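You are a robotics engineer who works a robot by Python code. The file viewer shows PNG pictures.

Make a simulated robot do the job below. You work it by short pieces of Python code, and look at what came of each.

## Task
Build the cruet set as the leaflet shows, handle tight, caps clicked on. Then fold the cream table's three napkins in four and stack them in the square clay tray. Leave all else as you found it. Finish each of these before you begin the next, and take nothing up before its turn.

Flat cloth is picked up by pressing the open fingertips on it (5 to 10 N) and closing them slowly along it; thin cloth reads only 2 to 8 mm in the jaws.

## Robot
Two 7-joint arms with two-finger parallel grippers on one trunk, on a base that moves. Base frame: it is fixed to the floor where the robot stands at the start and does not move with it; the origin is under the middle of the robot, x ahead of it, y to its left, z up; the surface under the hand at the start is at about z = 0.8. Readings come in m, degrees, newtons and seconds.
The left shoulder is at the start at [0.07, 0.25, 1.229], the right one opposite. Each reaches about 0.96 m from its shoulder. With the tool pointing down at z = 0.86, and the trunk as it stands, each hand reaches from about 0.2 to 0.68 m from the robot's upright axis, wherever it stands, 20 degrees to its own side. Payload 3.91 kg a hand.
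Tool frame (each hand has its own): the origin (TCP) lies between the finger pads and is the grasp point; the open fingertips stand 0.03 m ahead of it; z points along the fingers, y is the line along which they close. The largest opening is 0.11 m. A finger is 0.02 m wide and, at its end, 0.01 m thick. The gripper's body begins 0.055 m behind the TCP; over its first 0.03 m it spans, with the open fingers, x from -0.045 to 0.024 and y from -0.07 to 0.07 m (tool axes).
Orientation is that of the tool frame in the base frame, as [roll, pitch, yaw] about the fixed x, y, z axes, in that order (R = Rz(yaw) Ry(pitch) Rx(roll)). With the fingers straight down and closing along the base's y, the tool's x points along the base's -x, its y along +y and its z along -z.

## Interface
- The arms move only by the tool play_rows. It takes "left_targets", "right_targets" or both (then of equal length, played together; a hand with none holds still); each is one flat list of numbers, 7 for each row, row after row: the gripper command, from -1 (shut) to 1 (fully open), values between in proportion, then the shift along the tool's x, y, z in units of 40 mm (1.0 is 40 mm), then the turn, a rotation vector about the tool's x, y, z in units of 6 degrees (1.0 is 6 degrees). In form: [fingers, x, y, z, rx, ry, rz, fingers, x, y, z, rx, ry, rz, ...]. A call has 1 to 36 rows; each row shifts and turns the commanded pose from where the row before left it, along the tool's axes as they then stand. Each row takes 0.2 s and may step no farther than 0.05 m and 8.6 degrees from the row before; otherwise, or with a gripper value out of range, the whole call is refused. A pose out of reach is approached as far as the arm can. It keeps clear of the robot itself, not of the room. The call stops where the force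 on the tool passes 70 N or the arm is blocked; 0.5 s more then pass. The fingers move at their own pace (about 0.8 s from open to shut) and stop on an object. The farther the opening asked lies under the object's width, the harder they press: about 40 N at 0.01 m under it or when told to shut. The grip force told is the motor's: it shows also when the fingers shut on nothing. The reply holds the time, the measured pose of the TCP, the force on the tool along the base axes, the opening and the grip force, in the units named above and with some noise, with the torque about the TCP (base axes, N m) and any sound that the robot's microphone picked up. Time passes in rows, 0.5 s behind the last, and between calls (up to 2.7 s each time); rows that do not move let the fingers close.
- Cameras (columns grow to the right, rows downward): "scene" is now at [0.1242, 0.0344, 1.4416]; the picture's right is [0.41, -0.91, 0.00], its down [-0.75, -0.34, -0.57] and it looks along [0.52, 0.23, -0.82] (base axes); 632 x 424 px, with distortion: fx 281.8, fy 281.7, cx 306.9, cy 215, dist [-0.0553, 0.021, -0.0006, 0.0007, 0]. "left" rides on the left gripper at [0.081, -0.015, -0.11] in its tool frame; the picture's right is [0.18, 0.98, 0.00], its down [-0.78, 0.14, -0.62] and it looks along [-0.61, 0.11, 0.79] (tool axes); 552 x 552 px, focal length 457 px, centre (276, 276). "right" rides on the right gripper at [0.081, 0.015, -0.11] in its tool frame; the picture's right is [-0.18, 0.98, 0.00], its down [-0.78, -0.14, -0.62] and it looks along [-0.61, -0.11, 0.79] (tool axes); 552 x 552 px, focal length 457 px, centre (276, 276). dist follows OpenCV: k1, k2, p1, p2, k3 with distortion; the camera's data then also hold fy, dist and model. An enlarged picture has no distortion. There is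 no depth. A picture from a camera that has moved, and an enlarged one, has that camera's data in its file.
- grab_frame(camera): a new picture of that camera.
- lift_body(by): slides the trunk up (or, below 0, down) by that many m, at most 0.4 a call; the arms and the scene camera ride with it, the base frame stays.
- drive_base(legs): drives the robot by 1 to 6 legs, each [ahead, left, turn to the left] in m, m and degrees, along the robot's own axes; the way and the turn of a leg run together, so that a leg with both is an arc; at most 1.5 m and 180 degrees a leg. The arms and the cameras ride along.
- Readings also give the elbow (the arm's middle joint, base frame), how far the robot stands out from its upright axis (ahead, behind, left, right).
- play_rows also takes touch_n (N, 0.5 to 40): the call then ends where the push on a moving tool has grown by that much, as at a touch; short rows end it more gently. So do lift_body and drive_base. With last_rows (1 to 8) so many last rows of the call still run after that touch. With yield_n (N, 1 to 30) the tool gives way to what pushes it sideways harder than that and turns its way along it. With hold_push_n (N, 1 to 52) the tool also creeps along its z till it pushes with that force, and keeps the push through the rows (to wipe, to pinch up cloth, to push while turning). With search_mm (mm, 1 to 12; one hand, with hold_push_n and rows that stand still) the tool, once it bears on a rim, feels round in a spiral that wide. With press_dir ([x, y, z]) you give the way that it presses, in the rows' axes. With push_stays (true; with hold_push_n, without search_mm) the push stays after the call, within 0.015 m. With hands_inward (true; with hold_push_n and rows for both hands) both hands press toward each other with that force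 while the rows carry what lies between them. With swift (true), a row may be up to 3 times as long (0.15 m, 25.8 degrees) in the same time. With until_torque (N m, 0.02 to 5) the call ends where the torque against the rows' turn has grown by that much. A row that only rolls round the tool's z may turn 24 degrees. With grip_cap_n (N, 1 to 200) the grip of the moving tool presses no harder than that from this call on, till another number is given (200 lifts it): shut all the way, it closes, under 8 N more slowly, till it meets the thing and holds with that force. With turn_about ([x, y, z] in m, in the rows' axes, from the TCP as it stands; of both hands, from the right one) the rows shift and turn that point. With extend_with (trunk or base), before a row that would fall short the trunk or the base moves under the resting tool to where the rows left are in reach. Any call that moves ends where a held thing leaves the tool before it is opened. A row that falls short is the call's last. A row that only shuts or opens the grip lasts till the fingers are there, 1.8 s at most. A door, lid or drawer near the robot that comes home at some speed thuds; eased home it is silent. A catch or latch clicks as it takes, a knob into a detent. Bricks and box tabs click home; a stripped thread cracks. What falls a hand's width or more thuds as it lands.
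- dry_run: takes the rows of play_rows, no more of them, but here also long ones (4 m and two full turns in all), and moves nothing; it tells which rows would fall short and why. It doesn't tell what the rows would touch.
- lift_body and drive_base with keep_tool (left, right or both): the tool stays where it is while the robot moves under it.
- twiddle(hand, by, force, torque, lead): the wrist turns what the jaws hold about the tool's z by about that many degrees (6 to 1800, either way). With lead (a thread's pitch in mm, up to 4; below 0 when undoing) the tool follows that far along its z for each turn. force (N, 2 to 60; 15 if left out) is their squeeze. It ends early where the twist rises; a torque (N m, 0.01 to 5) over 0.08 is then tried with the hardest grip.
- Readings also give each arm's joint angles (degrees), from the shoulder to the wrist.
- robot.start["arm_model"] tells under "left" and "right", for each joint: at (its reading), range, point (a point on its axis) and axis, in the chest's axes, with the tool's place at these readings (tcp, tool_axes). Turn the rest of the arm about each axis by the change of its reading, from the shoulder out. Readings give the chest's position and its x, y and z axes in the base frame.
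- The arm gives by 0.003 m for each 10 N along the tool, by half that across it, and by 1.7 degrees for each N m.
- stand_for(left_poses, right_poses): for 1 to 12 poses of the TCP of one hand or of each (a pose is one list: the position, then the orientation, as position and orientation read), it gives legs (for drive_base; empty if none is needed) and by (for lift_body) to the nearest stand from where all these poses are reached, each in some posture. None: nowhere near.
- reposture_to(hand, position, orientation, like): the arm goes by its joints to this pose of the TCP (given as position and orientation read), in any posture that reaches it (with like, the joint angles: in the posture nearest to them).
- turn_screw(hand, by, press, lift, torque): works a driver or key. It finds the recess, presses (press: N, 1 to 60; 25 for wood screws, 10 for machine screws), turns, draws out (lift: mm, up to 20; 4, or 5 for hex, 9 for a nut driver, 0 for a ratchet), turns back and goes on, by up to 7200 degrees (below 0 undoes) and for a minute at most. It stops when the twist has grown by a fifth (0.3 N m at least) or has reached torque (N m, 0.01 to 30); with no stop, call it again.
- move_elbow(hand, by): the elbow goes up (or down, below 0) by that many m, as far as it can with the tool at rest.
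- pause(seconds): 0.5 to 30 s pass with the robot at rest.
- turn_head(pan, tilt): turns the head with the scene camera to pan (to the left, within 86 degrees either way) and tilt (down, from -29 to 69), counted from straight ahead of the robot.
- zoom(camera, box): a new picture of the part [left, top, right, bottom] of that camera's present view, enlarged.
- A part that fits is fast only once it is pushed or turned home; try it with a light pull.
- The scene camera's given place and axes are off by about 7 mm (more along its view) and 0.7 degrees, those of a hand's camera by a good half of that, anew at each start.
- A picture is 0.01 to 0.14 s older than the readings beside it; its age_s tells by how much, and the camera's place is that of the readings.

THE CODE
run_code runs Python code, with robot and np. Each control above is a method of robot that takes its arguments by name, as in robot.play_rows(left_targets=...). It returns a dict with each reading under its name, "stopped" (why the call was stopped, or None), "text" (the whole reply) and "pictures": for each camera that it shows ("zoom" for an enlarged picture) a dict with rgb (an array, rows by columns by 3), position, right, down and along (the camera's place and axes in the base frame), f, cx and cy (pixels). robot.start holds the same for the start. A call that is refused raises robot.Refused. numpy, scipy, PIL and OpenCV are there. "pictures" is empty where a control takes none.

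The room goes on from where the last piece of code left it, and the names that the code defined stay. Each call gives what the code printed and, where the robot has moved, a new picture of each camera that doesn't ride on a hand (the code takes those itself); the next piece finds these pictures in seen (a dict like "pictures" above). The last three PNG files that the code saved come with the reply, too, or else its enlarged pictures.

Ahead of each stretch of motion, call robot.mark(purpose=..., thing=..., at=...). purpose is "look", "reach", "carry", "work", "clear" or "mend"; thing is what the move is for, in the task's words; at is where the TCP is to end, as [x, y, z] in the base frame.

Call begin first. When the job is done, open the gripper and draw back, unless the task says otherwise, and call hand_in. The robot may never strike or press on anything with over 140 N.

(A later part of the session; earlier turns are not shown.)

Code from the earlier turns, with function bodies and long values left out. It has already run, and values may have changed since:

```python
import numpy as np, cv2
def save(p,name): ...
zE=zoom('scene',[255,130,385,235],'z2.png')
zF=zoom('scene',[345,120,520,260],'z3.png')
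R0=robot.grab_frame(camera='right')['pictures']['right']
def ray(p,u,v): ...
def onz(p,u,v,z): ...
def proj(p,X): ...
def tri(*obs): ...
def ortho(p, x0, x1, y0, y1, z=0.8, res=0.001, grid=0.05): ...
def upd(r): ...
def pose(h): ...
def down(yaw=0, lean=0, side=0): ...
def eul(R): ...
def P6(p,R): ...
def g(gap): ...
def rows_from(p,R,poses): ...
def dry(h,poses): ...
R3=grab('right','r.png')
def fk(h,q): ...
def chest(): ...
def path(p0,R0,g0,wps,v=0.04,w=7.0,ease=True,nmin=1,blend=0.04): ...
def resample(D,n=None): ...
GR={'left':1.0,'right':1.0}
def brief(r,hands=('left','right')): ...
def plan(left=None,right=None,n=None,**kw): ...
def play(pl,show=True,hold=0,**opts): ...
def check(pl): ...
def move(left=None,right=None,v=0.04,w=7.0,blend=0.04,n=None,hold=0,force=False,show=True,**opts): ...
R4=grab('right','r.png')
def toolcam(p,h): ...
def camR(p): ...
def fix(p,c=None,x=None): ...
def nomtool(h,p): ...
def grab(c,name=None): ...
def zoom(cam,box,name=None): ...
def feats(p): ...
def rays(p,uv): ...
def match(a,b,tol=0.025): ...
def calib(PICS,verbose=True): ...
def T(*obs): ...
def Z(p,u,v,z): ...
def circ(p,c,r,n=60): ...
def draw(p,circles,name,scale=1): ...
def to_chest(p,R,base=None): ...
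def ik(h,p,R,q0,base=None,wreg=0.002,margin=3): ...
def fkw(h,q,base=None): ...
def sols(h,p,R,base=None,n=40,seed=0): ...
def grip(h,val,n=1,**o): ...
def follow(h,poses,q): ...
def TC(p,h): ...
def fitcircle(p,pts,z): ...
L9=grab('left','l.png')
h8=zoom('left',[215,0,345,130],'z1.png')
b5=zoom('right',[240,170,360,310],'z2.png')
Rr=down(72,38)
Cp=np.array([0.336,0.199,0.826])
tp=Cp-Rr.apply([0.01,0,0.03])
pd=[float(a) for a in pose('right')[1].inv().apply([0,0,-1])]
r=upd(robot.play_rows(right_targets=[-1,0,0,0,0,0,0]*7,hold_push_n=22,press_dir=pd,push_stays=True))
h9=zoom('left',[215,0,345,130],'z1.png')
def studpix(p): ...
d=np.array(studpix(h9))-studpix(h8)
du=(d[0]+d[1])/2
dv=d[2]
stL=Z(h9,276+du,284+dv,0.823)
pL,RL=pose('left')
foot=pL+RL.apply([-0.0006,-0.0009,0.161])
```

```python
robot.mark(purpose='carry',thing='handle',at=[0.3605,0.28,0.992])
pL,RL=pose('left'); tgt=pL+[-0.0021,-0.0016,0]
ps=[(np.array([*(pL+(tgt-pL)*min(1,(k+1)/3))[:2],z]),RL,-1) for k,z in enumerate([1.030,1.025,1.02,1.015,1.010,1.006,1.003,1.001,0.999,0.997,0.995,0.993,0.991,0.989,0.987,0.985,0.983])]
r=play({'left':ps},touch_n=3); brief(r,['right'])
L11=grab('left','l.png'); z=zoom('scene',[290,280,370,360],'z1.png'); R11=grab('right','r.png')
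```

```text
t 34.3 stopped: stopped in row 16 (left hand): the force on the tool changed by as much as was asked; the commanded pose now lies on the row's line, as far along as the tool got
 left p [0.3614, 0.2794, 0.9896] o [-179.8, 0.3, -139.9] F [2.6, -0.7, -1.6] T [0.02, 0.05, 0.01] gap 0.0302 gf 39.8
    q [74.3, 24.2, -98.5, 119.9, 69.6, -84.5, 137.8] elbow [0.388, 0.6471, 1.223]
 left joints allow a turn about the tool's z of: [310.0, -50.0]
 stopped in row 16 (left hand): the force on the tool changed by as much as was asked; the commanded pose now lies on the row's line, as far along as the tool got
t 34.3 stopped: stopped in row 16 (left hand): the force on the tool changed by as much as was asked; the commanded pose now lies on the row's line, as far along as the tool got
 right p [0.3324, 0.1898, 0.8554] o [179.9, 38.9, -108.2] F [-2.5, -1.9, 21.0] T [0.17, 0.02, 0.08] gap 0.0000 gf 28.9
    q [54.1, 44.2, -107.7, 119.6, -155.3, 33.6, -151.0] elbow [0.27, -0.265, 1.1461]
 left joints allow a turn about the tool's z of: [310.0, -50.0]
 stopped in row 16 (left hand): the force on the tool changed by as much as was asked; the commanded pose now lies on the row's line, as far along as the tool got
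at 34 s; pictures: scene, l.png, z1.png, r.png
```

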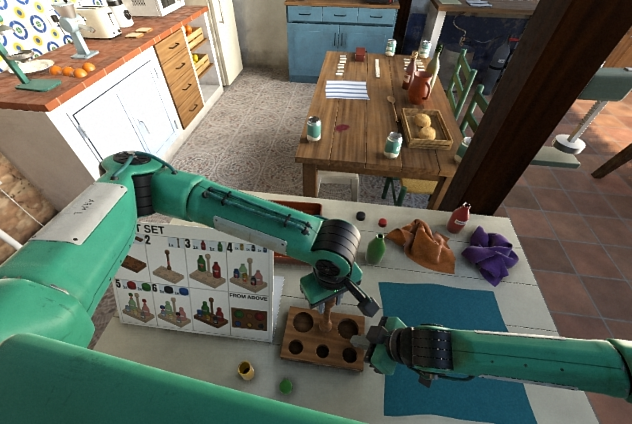

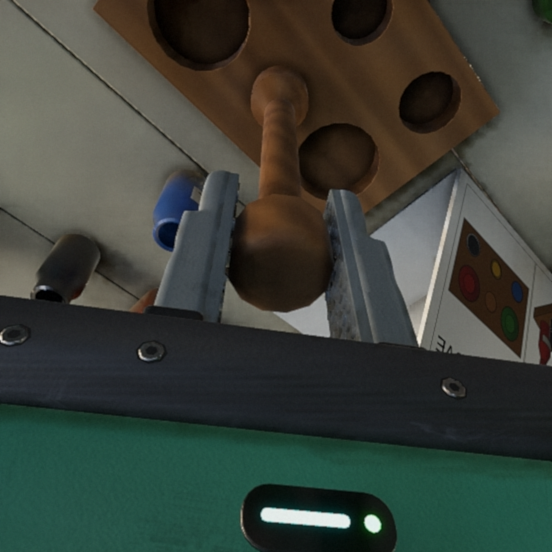

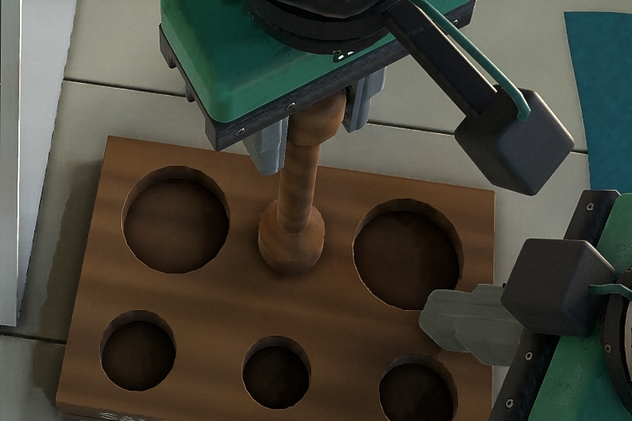

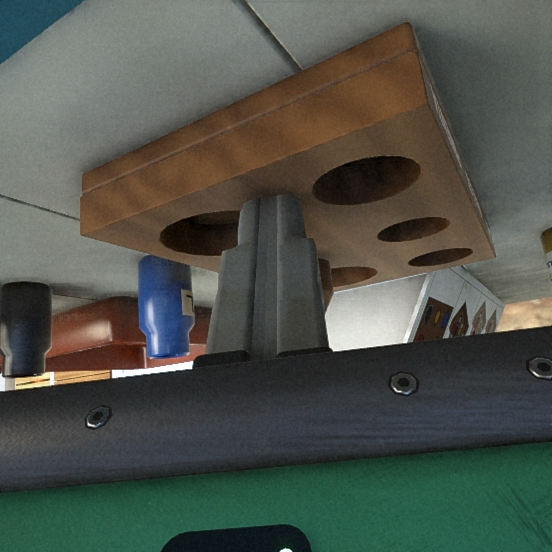

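```python
robot.mark(purpose='work',thing='handle',at=[0.3614,0.2794,0.985])
rows=[]
for a in [1.5,2.5]+[3.0]*13+[2.5,1.5]: rows+=[-1,0,0,0,0,0,a]
print(robot.dry_run(left_targets=rows)['text'])
r=upd(robot.play_rows(left_targets=rows,hold_push_n=4,until_torque=0.25,grip_cap_n=25)); brief(r)
L12=grab('left','l.png'); z=zoom('scene',[290,280,370,360],'z1.png'); R12=grab('right','r.png')
```

```text
every row is in reach
t 38.2 stopped: None
 left p [0.3627, 0.2787, 0.9884] o [-179.7, -0.4, -62.1] F [6.0, -4.4, 3.3] T [-0.09, 0.07, 0.02] gap 0.0307 gf 25.2
    q [93.4, 18.4, -118.2, 119.9, 77.9, -64.8, -138.7] elbow [0.4139, 0.61, 1.3398]
 right p [0.3323, 0.1898, 0.8554] o [179.8, 39.0, -108.2] F [-2.3, -1.0, 20.6] T [0.21, 0.03, 0.11] gap 0.0000 gf 28.4
    q [54.1, 44.2, -107.6, 119.6, -155.4, 33.6, -151.0] elbow [0.2702, -0.2649, 1.145]
 left joints allow a turn about the tool's z of: [30.0, -330.0]
at 38 s; pictures: scene, l.png, z1.png, r.png
```

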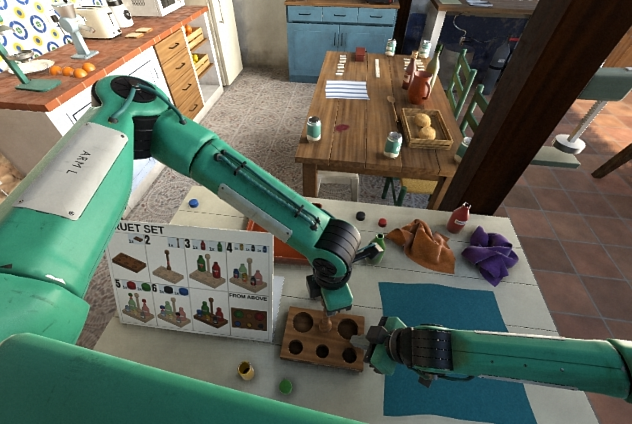

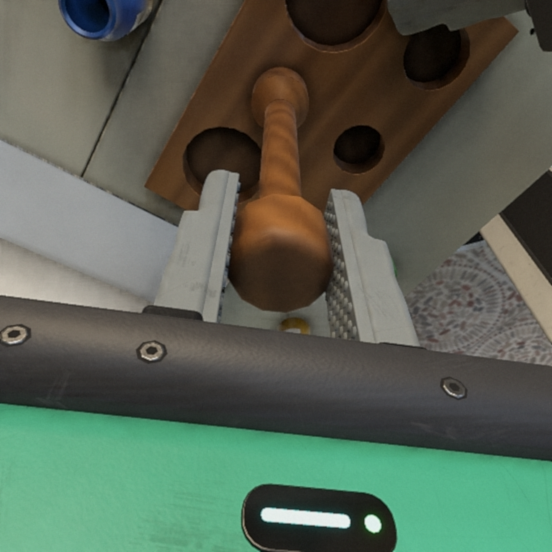

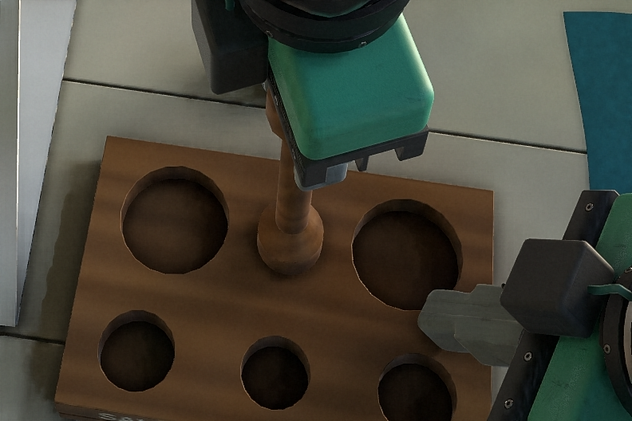

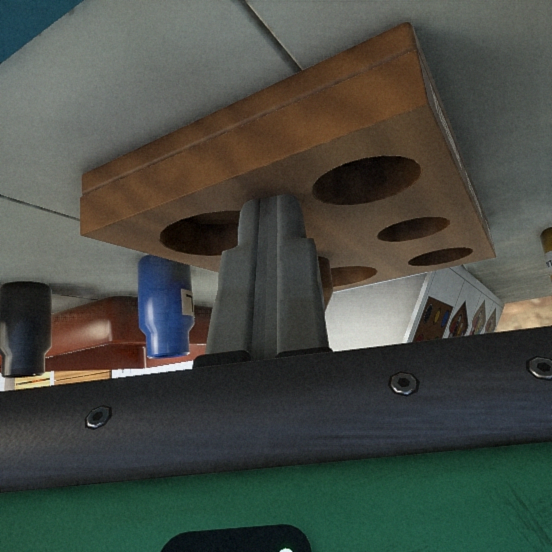

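```python
g1=zoom('right',[280,225,372,317],'z1.png')
r=upd(robot.twiddle(hand='left',by=1440,force=25,torque=0.5,lead=1.25)); brief(r)
g2=zoom('right',[280,225,372,317],'z2.png'); L13=grab('left','l.png')
```

```text
t 83.6 stopped: the twist at the wrist rose to the torque asked for
 left p [0.3619, 0.2804, 0.9872] o [179.9, -0.7, 63.6] F [0.1, 0.1, 0.0] T [-0.02, 0.03, -0.01] gap 0.0473 gf 0.1
    q [65.4, 24.7, -89.6, 119.5, 65.2, -92.9, -22.2] elbow [0.3671, 0.65, 1.172]
 right p [0.3322, 0.1904, 0.8554] o [-179.9, 39.0, -108.1] F [-0.3, -1.2, 23.3] T [0.2, -0.04, 0.06] gap 0.0000 gf 28.7
    q [53.9, 44.2, -107.5, 119.5, -155.7, 33.6, -150.9] elbow [0.2689, -0.2651, 1.1449]
 fingers rolled: 833.0
 strokes: 8
 stopped: the twist at the wrist rose to the torque asked for
at 84 s; pictures: scene, z1.png, z2.png, l.png
```

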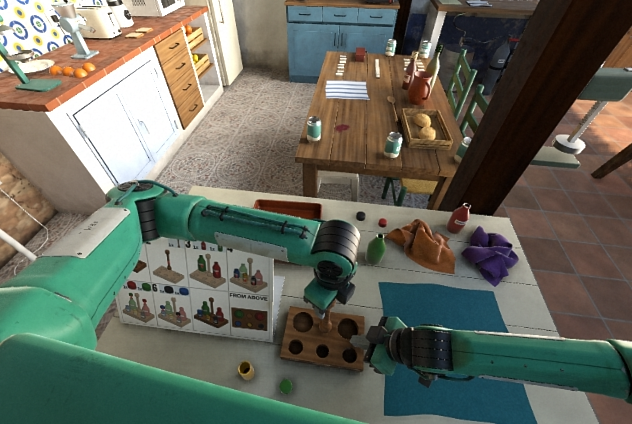

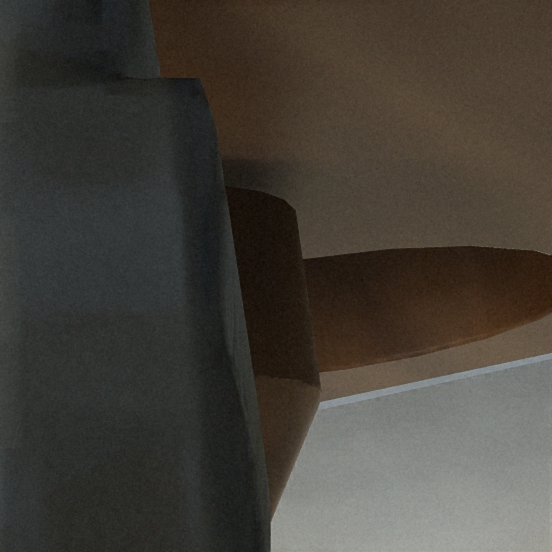

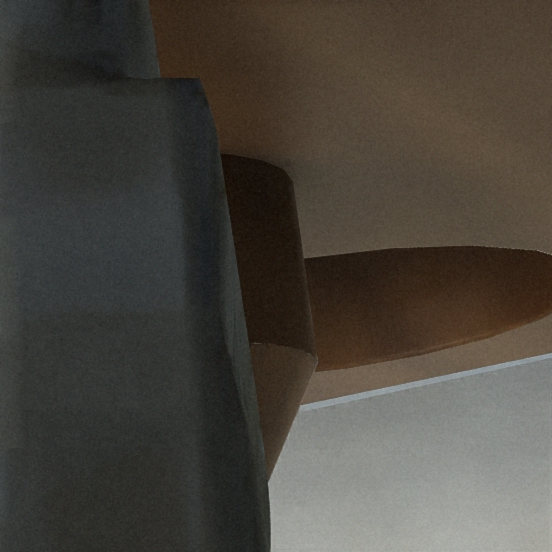

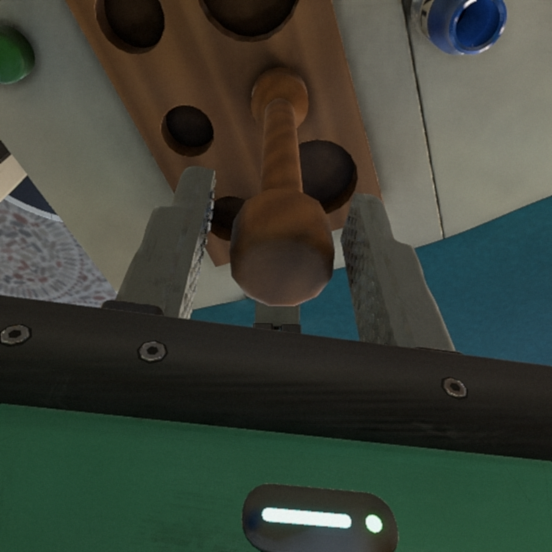

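```python
GR['left']=-1
r=upd(robot.play_rows(left_targets=[-1,0,0,0,0,0,0],grip_cap_n=200)); brief(r,['left'])
k0=zoom('left',[215,50,345,320],'z1.png')
r=upd(robot.play_rows(left_targets=[-1,0,0,0,0,0,0.2]*20,until_torque=0.65)); brief(r)
k1=zoom('left',[215,50,345,320],'z2.png'); g3=zoom('right',[280,225,372,317],'z3.png')
```

```text
t 84.2 stopped: None
 left p [0.3619, 0.2804, 0.987] o [179.8, -0.7, 63.5] F [1.2, -0.4, 0.9] T [-0.05, 0.02, -0.06] gap 0.0302 gf 40.2
    q [65.4, 24.7, -89.7, 119.6, 65.1, -92.8, -22.3] elbow [0.3671, 0.65, 1.172]
 left joints allow a turn about the tool's z of: [160.0, -210.0]
t 91.3 stopped: None
 left p [0.3627, 0.2803, 0.9871] o [-179.7, -0.7, 40.1] F [1.1, 1.8, 1.7] T [-0.06, -0.06, 0.39] gap 0.0302 gf 40.0
    q [68.1, 24.6, -92.4, 119.4, 66.6, -90.5, -44.7] elbow [0.374, 0.6489, 1.187]
 right p [0.3322, 0.1905, 0.8554] o [-179.9, 39.0, -108.1] F [-0.7, -1.7, 23.0] T [0.23, -0.02, 0.05] gap 0.0000 gf 28.5
    q [53.9, 44.2, -107.5, 119.6, -155.7, 33.6, -150.9] elbow [0.2689, -0.2651, 1.1449]
 left joints allow a turn about the tool's z of: [130.0, -230.0]
at 91 s; pictures: scene, z1.png, z2.png, z3.png
```

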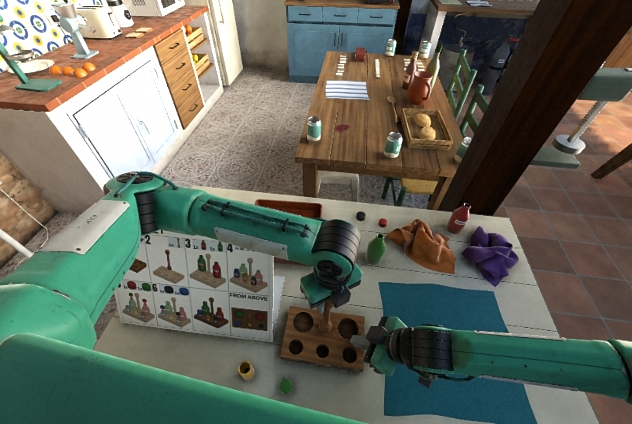

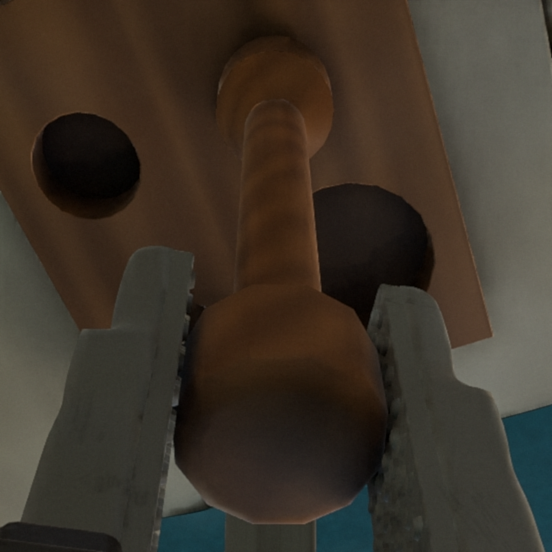

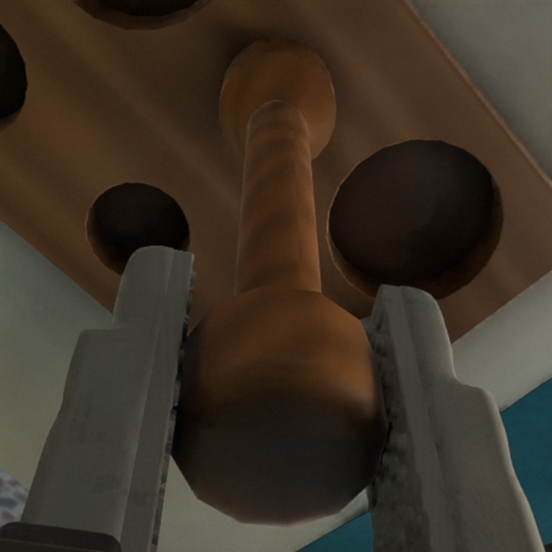

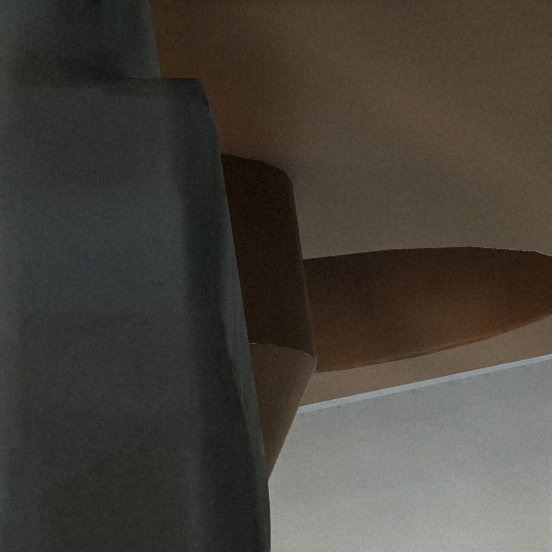

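```python
def enh(p,box,s=3,sig=1.5):
    im=p['rgb'][box[1]:box[3],box[0]:box[2]].astype(np.float32)
    im=cv2.GaussianBlur(im,(0,0),sig); lo,hi=np.percentile(im[...,0],[3,97])
    im=np.clip((im-lo*0.9)/(hi-lo*0.9)*255,0,255)[...,0].astype(np.uint8)
    return cv2.resize(im,None,fx=s,fy=s,interpolation=cv2.INTER_CUBIC)
save(np.hstack([enh(p,(215,140,325,480),2,2) for p in(g1,g2,g3)]),'z1.png')
save(np.hstack([enh(p,(160,20,400,540),2,1) for p in(k0,k1)]),'z2.png')
```

```text
at 91 s; pictures: z1.png, z2.png
```

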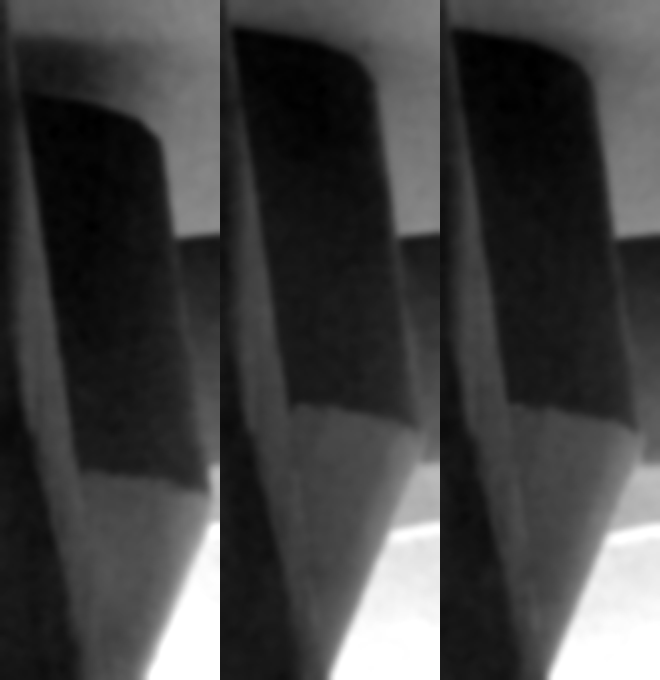

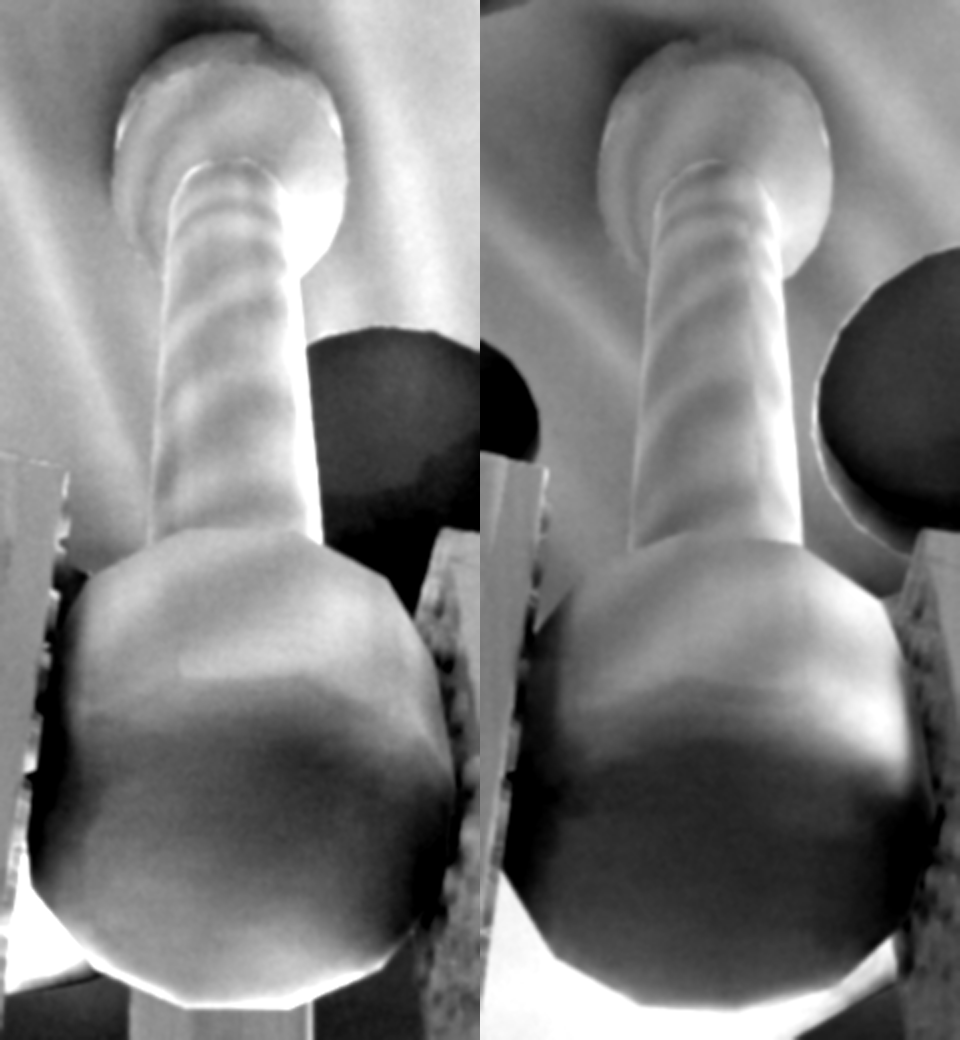

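```python
print('green',T((R3,370,63),(R0,429,154),(zE,386,158),(R4,116,155)))
print('red',T((R3,151,268),(zF,374,107)))
zg=zoom('scene',[355,220,415,280],'z1.png'); zr=zoom('scene',[430,190,490,250],'z2.png')
GB=np.array([0.614,0.173,0.915]); RB=np.array([0.797,-0.096,0.915])
def tcp_for(point,R,ahead): return np.array(point)-R.apply([0,0,ahead])
Rg=down(-105); Rrb=down(25,45)
pre_r=tcp_for(RB+[0,0,-0.008],Rrb,0.018+0.07)
lw=[(pose('left')[0]+[0,0,0.07],None,g(0.06)),([0.614,0.173,1.05],Rg,g(0.05)),([0.614,0.173,0.99],Rg,g(0.05))]
rw=[(pose('right')[0]+[0,-0.02,0.06],None,-1),([0.55,-0.10,1.0],down(40,42),g(0.04)),(pre_r,Rrb,g(0.05))]
check(plan(left=lw,right=rw))
print(robot.dry_run(left_targets=rows_from(*pose('left'),[([0.3627,0.28,1.06],pose('left')[1],1),([0.614,0.173,1.05],Rg,1),([0.614,0.173,0.925],Rg,1),([0.614,0.173,1.0],Rg,1),([0.5,0.3,1.05],down(-20),1),([0.363,0.34,1.05],down(65),1),([0.363,0.34,0.935],down(65),1)]))['text'])
print(dry('right',[([0.33,0.17,0.92],pose('right')[1],1),(pre_r,Rrb,1),(tcp_for(RB+[0,0,-0.008],Rrb,0.018),Rrb,1),(tcp_for(RB+[0,0,0.08],Rrb,0.018),Rrb,1)]))
```

```text
green (array([0.6141, 0.173 , 0.9153]), [0.0005, 0.0014, 0.0008, 0.0013])
red (array([ 0.7953, -0.0912,  0.9133]), [0.0003, 0.0003])
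18 rows: right hand would fall short: row 14, 15, 16, 17 (row 14: joint 3, 7 at its end (1 is at the shoulder); short by 0.027 m and 2.0 degrees; another posture of the arm reaches the last pose; with extend_with the robot looks for a place from which the rows are in reach)
every row is in reach
right hand would fall short: row 4 (row 4: joint 3, 5 at its end (1 is at the shoulder); short by 0.024 m and 1.0 degrees; another posture of the arm reaches the last pose; with extend_with the robot looks for a place from which the rows are in reach)
at 91 s; pictures: scene, z1.png, z2.png
```

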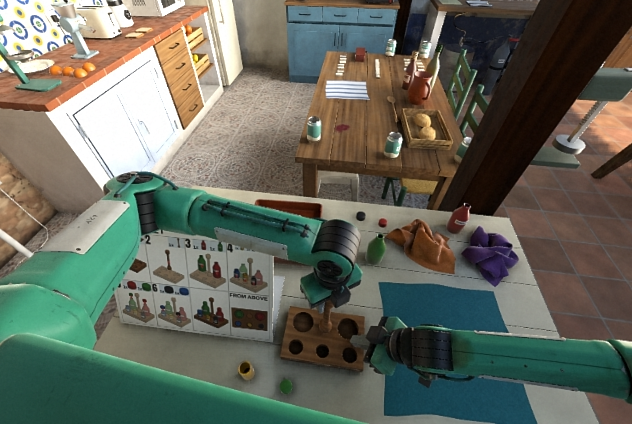

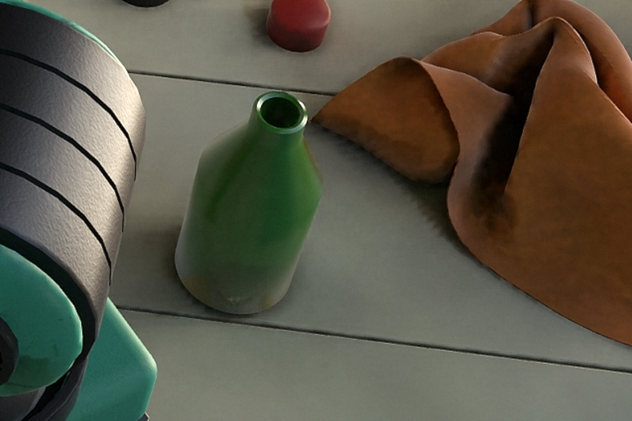

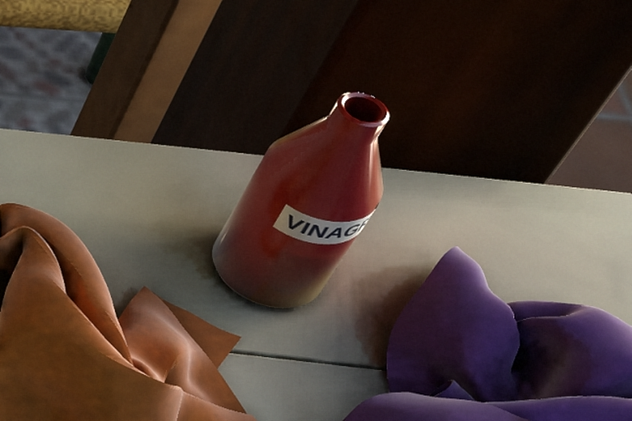

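```python
RB=np.array([0.7953,-0.0912,0.9135]); HR=np.array([0.371,0.2253,0.827])
def dry2(L=None,R=None):
    kw={}
    n=max(len(x) for x in(L,R) if x)
    for h,w in(('left',L),('right',R)):
        if w:
            w=list(w)+[w[-1]]*(n-len(w)); kw[h+'_targets']=rows_from(*pose(h),[(np.array(p,float),Q,GR[h]) for p,Q in w])
    return robot.dry_run(**kw)['text']
Lw=[([0.3627,0.28,1.06],pose('left')[1]),([0.42,0.36,1.15],down(-60)),([0.33,0.5,1.15],down(0))]
for lean in(25,30,35):
  for yaw in(10,20,30):
    Rp=down(yaw,lean); Rq=down(35,lean); gp=RB+[0,0,-0.008]
    Rw=[([0.33,0.17,0.92],pose('right')[1]),([0.55,-0.08,1.02],down(yaw+5,lean-5)),(tcp_for(gp+[0,0,0.06],Rp,0.03),Rp),(tcp_for(gp,Rp,0.018),Rp),(tcp_for(gp+[-0.03,0,0.08],Rp,0.018),Rp),(tcp_for([0.371,0.20,0.99],Rq,0.018),Rq),(tcp_for([0.371,0.225,0.915],Rq,0.018),Rq)]
    print(lean,yaw,dry2(Lw,Rw)[:150])
```

```text
25 10 every row is in reach
25 20 right hand would fall short: row 3, 4, 5 (row 3: joint 7 at its end (1 is at the shoulder); short by 0.055 m and 2.0 degrees; another posture of the a
25 30 right hand would fall short: row 3, 4, 5, 6 (row 3: joint 7 at its end (1 is at the shoulder); short by 0.178 m and 5.0 degrees; another posture of th
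30 10 every row is in reach
30 20 right hand would fall short: row 3, 4, 5 (row 3: joint 7 at its end (1 is at the shoulder); short by 0.038 m and 1.0 degrees; another posture of the a
30 30 right hand would fall short: row 3, 4, 5, 6 (row 3: joint 7 at its end (1 is at the shoulder); short by 0.158 m and 5.0 degrees; another posture of th
35 10 every row is in reach
35 20 right hand would fall short: row 3, 4, 5 (row 3: joint 7 at its end (1 is at the shoulder); short by 0.022 m and 1.0 degrees; another posture of the a
35 30 right hand would fall short: row 3, 4, 5, 6 (row 3: joint 7 at its end (1 is at the shoulder); short by 0.135 m and 4.0 degrees; another posture of th
at 91 s; pictures: scene
```

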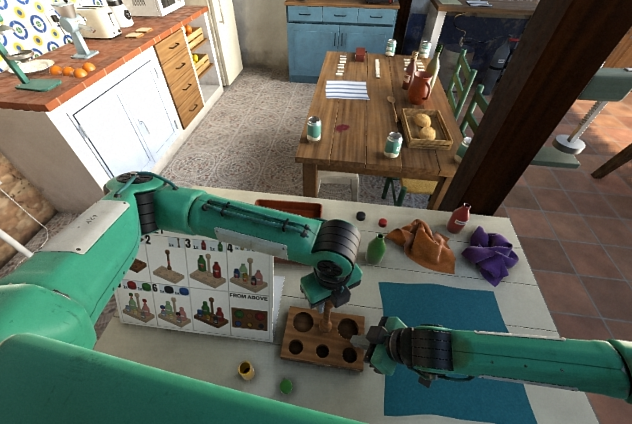

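```python
robot.mark(purpose='clear',thing='handle',at=[0.3627,0.28,1.06])
r=grip('left',g(0.056))
robot.mark(purpose='reach',thing='green bottle and red bottle',at=[0.614,0.173,0.99])
Rg=down(-105); Rrb=down(8,33); gp=RB+[0,0,-0.008]
lw=[(pose('left')[0]+[0,0,0.085],None,g(0.056)),([0.60,0.18,1.06],Rg,g(0.05)),([0.614,0.173,0.99],Rg,g(0.05))]
rw=[(pose('right')[0]+[0,-0.03,0.07],None,-1),([0.55,-0.08,1.02],down(20,28),g(0.04)),(tcp_for(gp+[0,0,0.035],Rrb,0.06),Rrb,g(0.05))]
r=move(left=lw,right=rw,blend=0.03)
L14=grab('left','l.png'); R14=grab('right','r.png')
print(proj(fix(L14),GB),proj(fix(R14),RB))
```

```text
t 91.9 stopped: None
 left p [0.3622, 0.2804, 0.9873] o [-179.7, -0.6, 39.6] F [0.2, -0.1, 0.2] T [0.01, 0.04, -0.01] gap 0.0563 gf 0.0
    q [68.2, 24.6, -92.5, 119.5, 66.7, -90.5, -45.1] elbow [0.3749, 0.6489, 1.1868]
 left joints allow a turn about the tool's z of: [130.0, -230.0]
18 rows: every row is in reach
t 97.0 stopped: None
 left p [0.6139, 0.1729, 0.9911] o [179.9, 0.0, 75.0] F [0.4, 0.2, 0.1] T [-0.03, 0.05, -0.01] gap 0.0502 gf 0.1
    q [72.9, 1.1, -84.1, 62.7, 72.1, -86.7, -43.9] elbow [0.413, 0.4889, 1.2102]
 right p [0.7645, -0.0948, 0.9836] o [-179.3, 32.6, -171.4] F [-0.2, -0.4, -0.4] T [0.09, -0.05, 0.03] gap 0.0510 gf 0.0
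    q [78.2, 41.7, -97.4, 68.0, -108.9, 42.5, -151.9] elbow [0.3347, -0.2511, 1.259]
 left joints allow a turn about the tool's z of: [120.0, -240.0]
 right joints allow a turn about the tool's z of: [360.0, -20.0]
[279.4226 150.7723] [270.7092 136.9885]
at 97 s; pictures: scene, l.png, r.png
```

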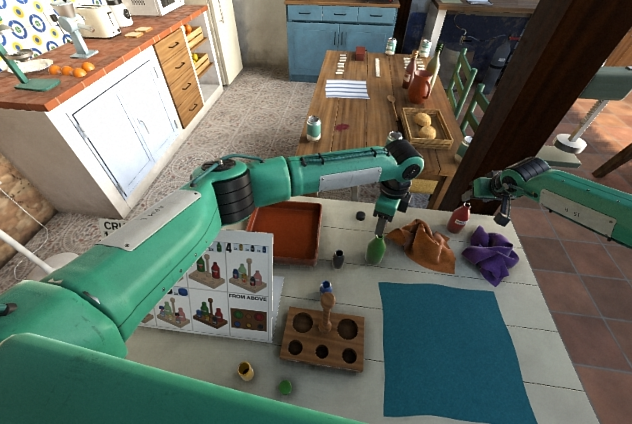

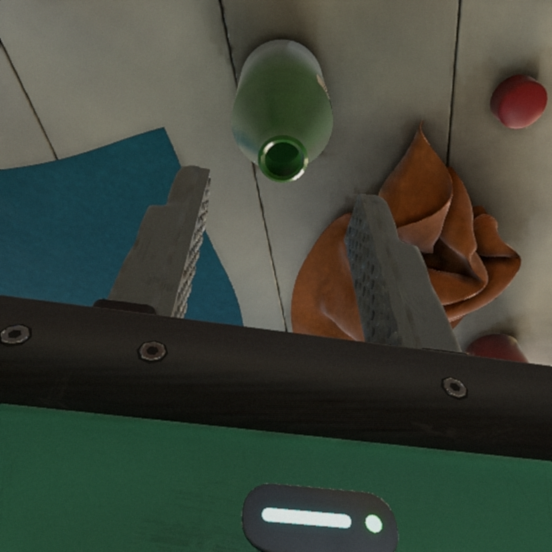

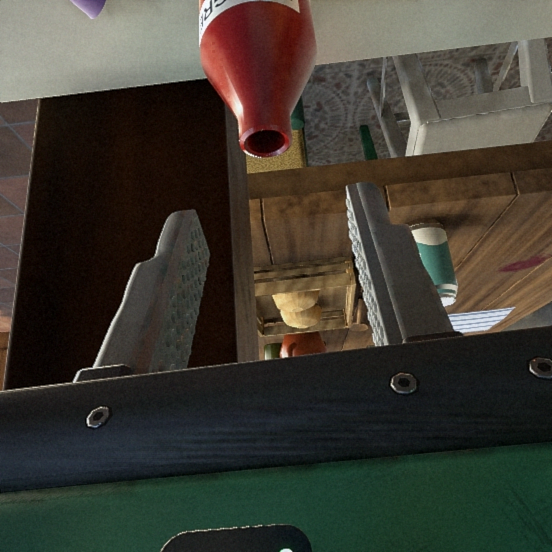

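```python
zg2=zoom('left',[200,25,365,190],'z1.png'); zr2=zoom('right',[175,0,345,170],'z2.png'); zs=zoom('scene',[350,195,410,270],'z3.png')
```

```text
at 97 s; pictures: z1.png, z2.png, z3.png
```

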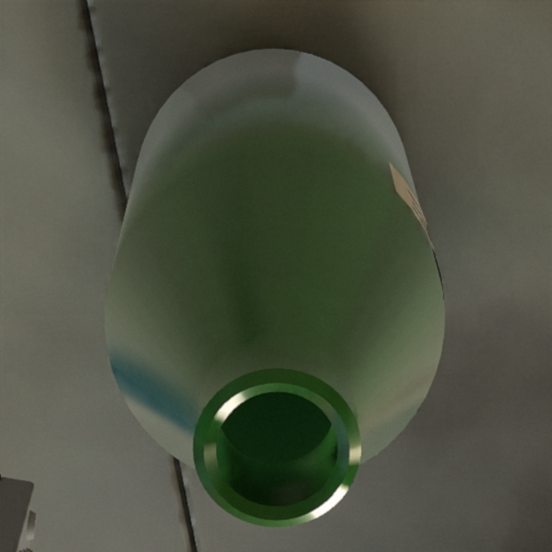

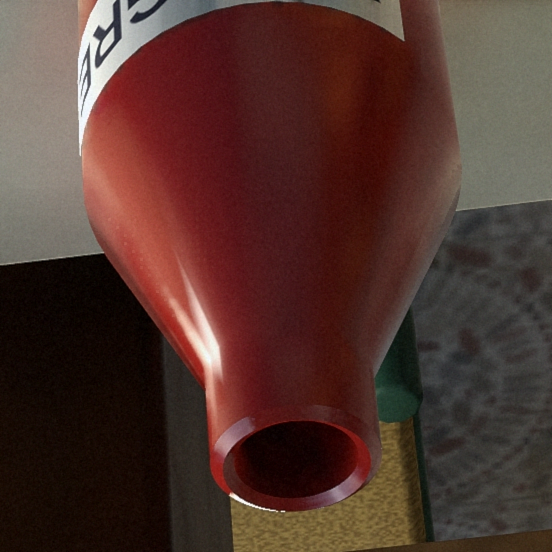

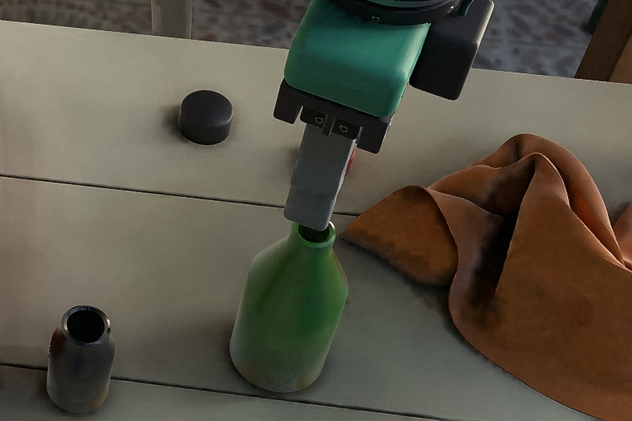

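```python
bot=[(140,160),(150,128),(172,95),(205,66),(240,52),(275,48),(315,56),(350,76),(380,105),(400,145)]
top=[(194,455),(200,485),(222,511),(250,524),(280,527),(310,520),(338,503),(355,480),(361,452)]
for z0 in(0.794,0.797,0.80): print('bot',fitcircle(fix(zg2),bot,z0+0.002))
for z1 in(0.908,0.911,0.914): print('top',fitcircle(fix(zg2),top,z1-0.001), Z(zg2,277,454,z1))
print(T((zg2,277,454),(zg,280,111)))
topr=[(212,470),(222,488),(250,505),(290,511),(330,505),(362,488),(380,462),(372,432),(340,411),(300,406),(255,415),(222,440)]
for z1 in(0.908,0.911,0.914): print('red',fitcircle(fix(zr2),topr,z1-0.001),Z(zr2,296,459,z1))
print(T((zr2,296,459),(zr,365,109)),T((zr2,296,459),(R3,151,268)))
```

```text
bot (array([0.6154, 0.1675, 0.796 ]), np.float64(0.025689742476118507), np.float64(0.00022102243751561182))
bot (array([0.6154, 0.1684, 0.799 ]), np.float64(0.02543714528952117), np.float64(0.00021884921035657257))
bot (array([0.6154, 0.1692, 0.802 ]), np.float64(0.025184548102931015), np.float64(0.00021667598321296888))
top (array([0.6149, 0.1653, 0.907 ]), np.float64(0.011376463548120486), np.float64(0.00021277086697632508)) [0.6149 0.1653 0.908 ]
top (array([0.615 , 0.1666, 0.91  ]), np.float64(0.011200636037833786), np.float64(0.00020948241343447457)) [0.615  0.1666 0.911 ]
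top (array([0.615 , 0.1679, 0.913 ]), np.float64(0.011024808527550068), np.float64(0.00020619395989680302)) [0.615  0.1679 0.914 ]
(array([0.6145, 0.1719, 0.9181]), [0.0021, 0.0021])
red (array([ 0.8075, -0.0929,  0.907 ]), np.float64(0.011535482768636005), np.float64(0.00020398934344062827)) [ 0.8055 -0.093   0.908 ]
red (array([ 0.8033, -0.093 ,  0.91  ]), np.float64(0.011255909977488224), np.float64(0.00019904547841708559)) [ 0.8014 -0.0931  0.911 ]
red (array([ 0.7992, -0.0931,  0.913 ]), np.float64(0.010976337186342246), np.float64(0.00019410161338282578)) [ 0.7973 -0.0932  0.914 ]
(array([ 0.7992, -0.0929,  0.9116]), [0.0008, 0.0008]) (array([ 0.7963, -0.0925,  0.9137]), [0.0011, 0.0011])
at 97 s; pictures: none, as the robot has not moved
```

```python
GB=np.array([0.6151,0.1683,0.9135]); RB=np.array([0.798,-0.093,0.9135])
tl_=GB+[0,0,-0.013+0.03]; tr_=tcp_for(RB+[0,0,-0.0055],Rrb,0.026)
robot.mark(purpose='reach',thing='green bottle and red bottle',at=[float(a) for a in tl_])
r=move(left=[(tl_+[0,0,0.025],Rg,g(0.045)),(tl_,Rg,g(0.04))],right=[(tr_+[-0.008,0,0.02],Rrb,g(0.045)),(tr_,Rrb,g(0.04))],v=0.025,blend=0.015)
zg3=zoom('left',[180,70,380,270],'z1.png'); zr3=zoom('right',[170,60,370,260],'z2.png')
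draw(zg3,[(GB+[0,0,-0.001],0.011),(GB+[0,0,-0.1115],0.025)],'z1.png'); draw(zr3,[(RB+[0,0,-0.001],0.011),(RB+[0,0,-0.013],0.011)],'z2.png')
```

```text
4 rows: every row is in reach
t 98.6 stopped: None
 left p [0.616, 0.1682, 0.9303] o [-179.8, -0.1, 75.1] F [-0.1, 0.3, 0.1] T [-0.03, 0.0, -0.01] gap 0.0391 gf 0.0
    q [69.1, -1.6, -86.7, 55.9, 70.4, -81.5, -46.6] elbow [0.403, 0.4701, 1.185]
 right p [0.7843, -0.0945, 0.9294] o [-179.8, 32.8, -172.2] F [0.0, -0.4, -0.2] T [0.09, -0.02, 0.03] gap 0.0389 gf 0.1
    q [73.4, 36.0, -96.8, 57.0, -106.1, 37.4, -156.9] elbow [0.3512, -0.219, 1.228]
 left joints allow a turn about the tool's z of: [120.0, -230.0]
 right joints allow a turn about the tool's z of: [360.0, -10.0]
at 99 s; pictures: scene, z1.png, z2.png
```

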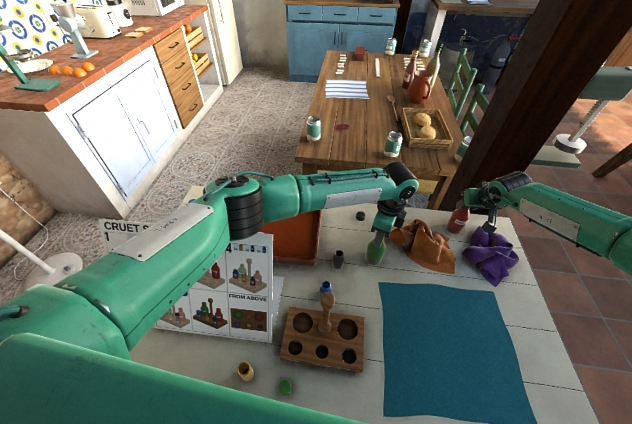

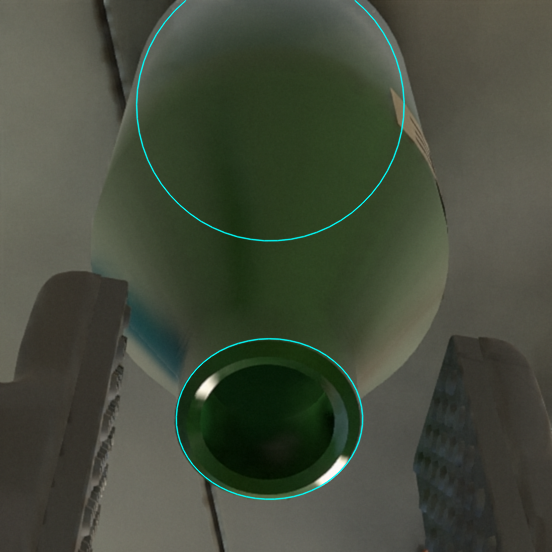

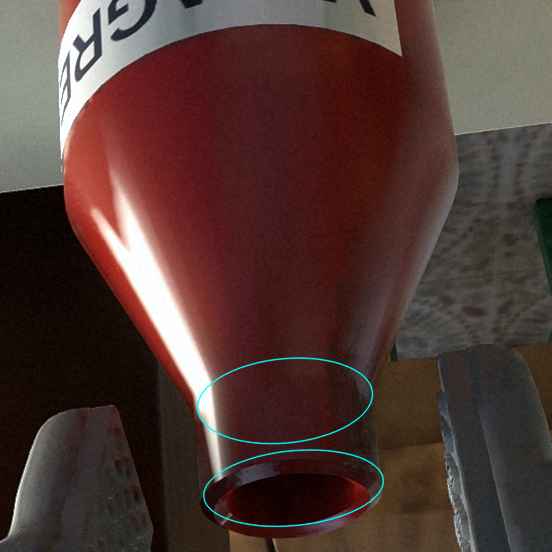

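```python
r=upd(robot.play_rows(left_targets=[-1,0,0,0,0,0,0],right_targets=[-1,0,0,0,0,0,0])); GR['left']=GR['right']=-1; brief(r)
zg4=zoom('left',[170,40,400,270],'z1.png'); zr4=zoom('right',[150,30,390,270],'z2.png'); PG=pose('left'); PR=pose('right')
L15=grab('left'); R15=grab('right','r.png')
```

```text
t 99.1 stopped: None
 left p [0.6142, 0.1678, 0.9326] o [-179.9, -0.1, 75.1] F [-0.9, 1.1, 5.4] T [-0.04, 0.06, 0.02] gap 0.0212 gf 40.4
    q [69.2, -1.6, -86.7, 56.0, 70.4, -81.6, -46.5] elbow [0.4032, 0.4691, 1.1861]
 right p [0.7839, -0.0947, 0.9321] o [-179.8, 32.9, -172.3] F [-1.3, -0.4, 3.9] T [0.08, 0.02, 0.02] gap 0.0206 gf 39.7
    q [73.4, 36.0, -96.7, 56.9, -105.8, 37.5, -157.2] elbow [0.351, -0.2189, 1.2291]
 left joints allow a turn about the tool's z of: [120.0, -230.0]
 right joints allow a turn about the tool's z of: [360.0, -10.0]
at 99 s; pictures: scene, z1.png, z2.png, r.png
```

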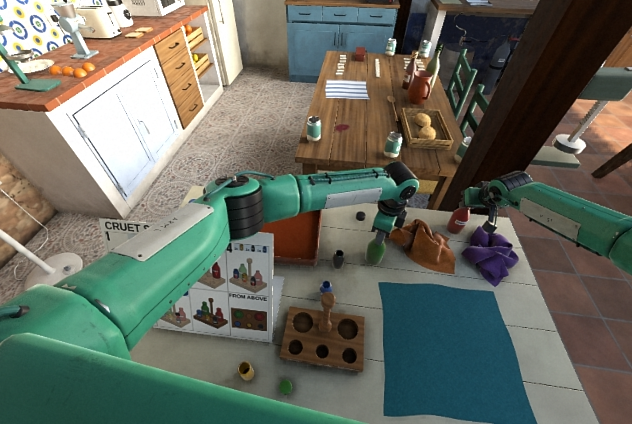

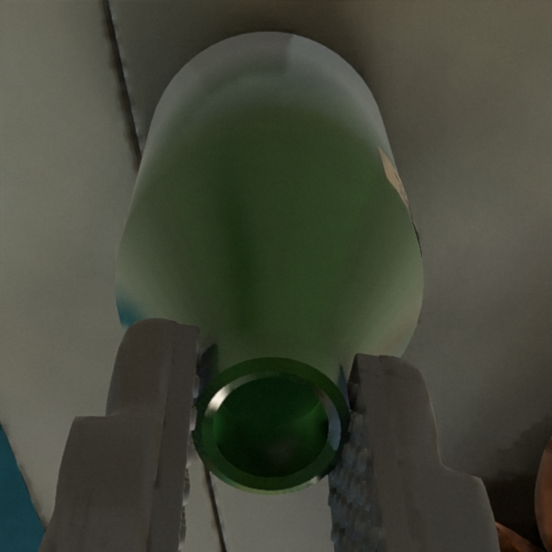

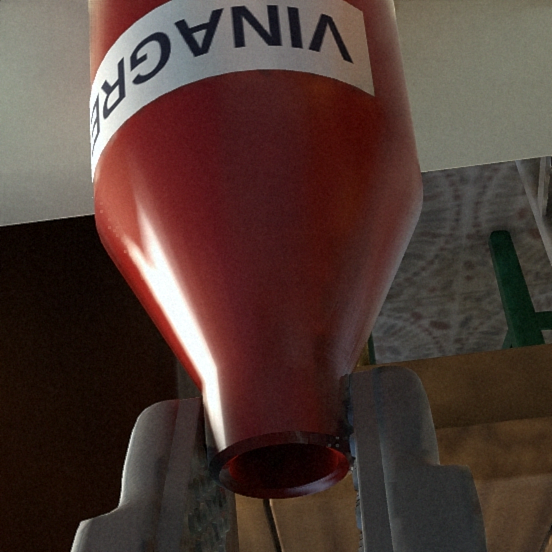

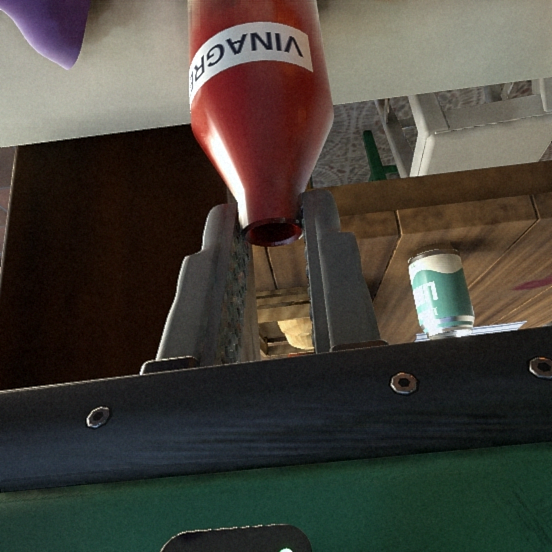

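```python
def oncyl(p,u,v,c,r):
    o,d=ray(fix(p),u,v); oc=o[:2]-np.array(c[:2]); a=d[:2]@d[:2]; b=oc@d[:2]; cc=oc@oc-r*r; disc=b*b-a*cc
    t=(-b-np.sqrt(max(disc,0)))/a; X=o+t*d; return np.degrees(np.arctan2(X[1]-c[1],X[0]-c[0])),X[2]
print('green edge',oncyl(zg4,381,148,GB,0.025))
print('red edge',oncyl(zr4,374,95,RB,0.025),'A',oncyl(zr4,195,38,RB,0.025))
tc=TC(zg4,'left')
botg=[(152,118),(165,88),(190,58),(225,38),(265,31),(305,36),(340,54),(366,80),(382,115)]
for zt in(0.128,0.131,0.134): print(fitcircle(tc,botg,zt))
topg=[(194,428),(202,457),(225,481),(250,491),(275,493),(305,486),(332,467),(348,430)]
for zt in(0.018,0.020): print(fitcircle(tc,topg,zt))
HG=np.array([0.3612,0.3372,0.823])
lw=[([0.612,0.172,1.03],Rg,None),([0.50,0.32,1.04],down(-180),None),([0.42,0.338,1.02],down(-225),None),([HG[0],HG[1],1.0],down(-232),None)]
check(plan(left=lw+[([HG[0],HG[1],0.94],None,None)]))
```

```text
green edge (np.float64(27.477877122357395), np.float64(0.8338890496397535))
red edge (np.float64(136.10995753887613), np.float64(0.8628023899351881)) A (np.float64(-160.91319795185757), np.float64(0.8549862864321559))
(array([0.0031, 0.0004, 0.128 ]), np.float64(0.025921847992318732), np.float64(0.0001815242132752748))
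(array([0.0022, 0.0006, 0.131 ]), np.float64(0.02624681164306472), np.float64(0.00018379985238333937))
(array([0.0012, 0.0008, 0.134 ]), np.float64(0.02657177529381072), np.float64(0.00018607549149140742))
(array([0.0022, 0.0001, 0.018 ]), np.float64(0.01051441329910241), np.float64(6.054940388589697e-05))
(array([0.0011, 0.0004, 0.02  ]), np.float64(0.010677042491920252), np.float64(6.148593742320851e-05))
25 rows: every row is in reach
at 99 s; pictures: scene
```

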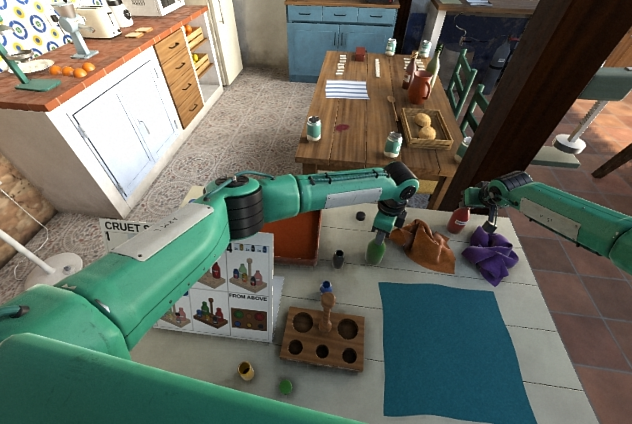

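```python
robot.mark(purpose='carry',thing='green bottle',at=[0.361,0.337,0.94])
Rq=down(-240)
lw=[([0.612,0.172,1.03],down(-112),None),([0.50,0.31,1.04],down(-180),None),([0.41,0.338,1.025],down(-228),None),([HG[0],HG[1],1.012],Rq,None)]
r=move(left=lw,blend=0.03)
L16=grab('left','l.png'); zg5=zoom('left',[170,0,400,230],'z1.png'); zs=zoom('scene',[270,270,370,380],'z2.png')
```

```text
23 rows: every row is in reach
t 104.5 stopped: None
 left p [0.3624, 0.3385, 1.009] o [-180.0, -0.1, -60.2] F [-0.1, 0.3, -1.0] T [-0.05, -0.01, 0.0] gap 0.0209 gf 39.7
    q [75.7, 34.0, -97.1, 125.9, 71.1, -84.8, -146.8] elbow [0.3612, 0.708, 1.2399]
 left joints allow a turn about the tool's z of: [30.0, -330.0]
at 105 s; pictures: scene, l.png, z1.png, z2.png
```

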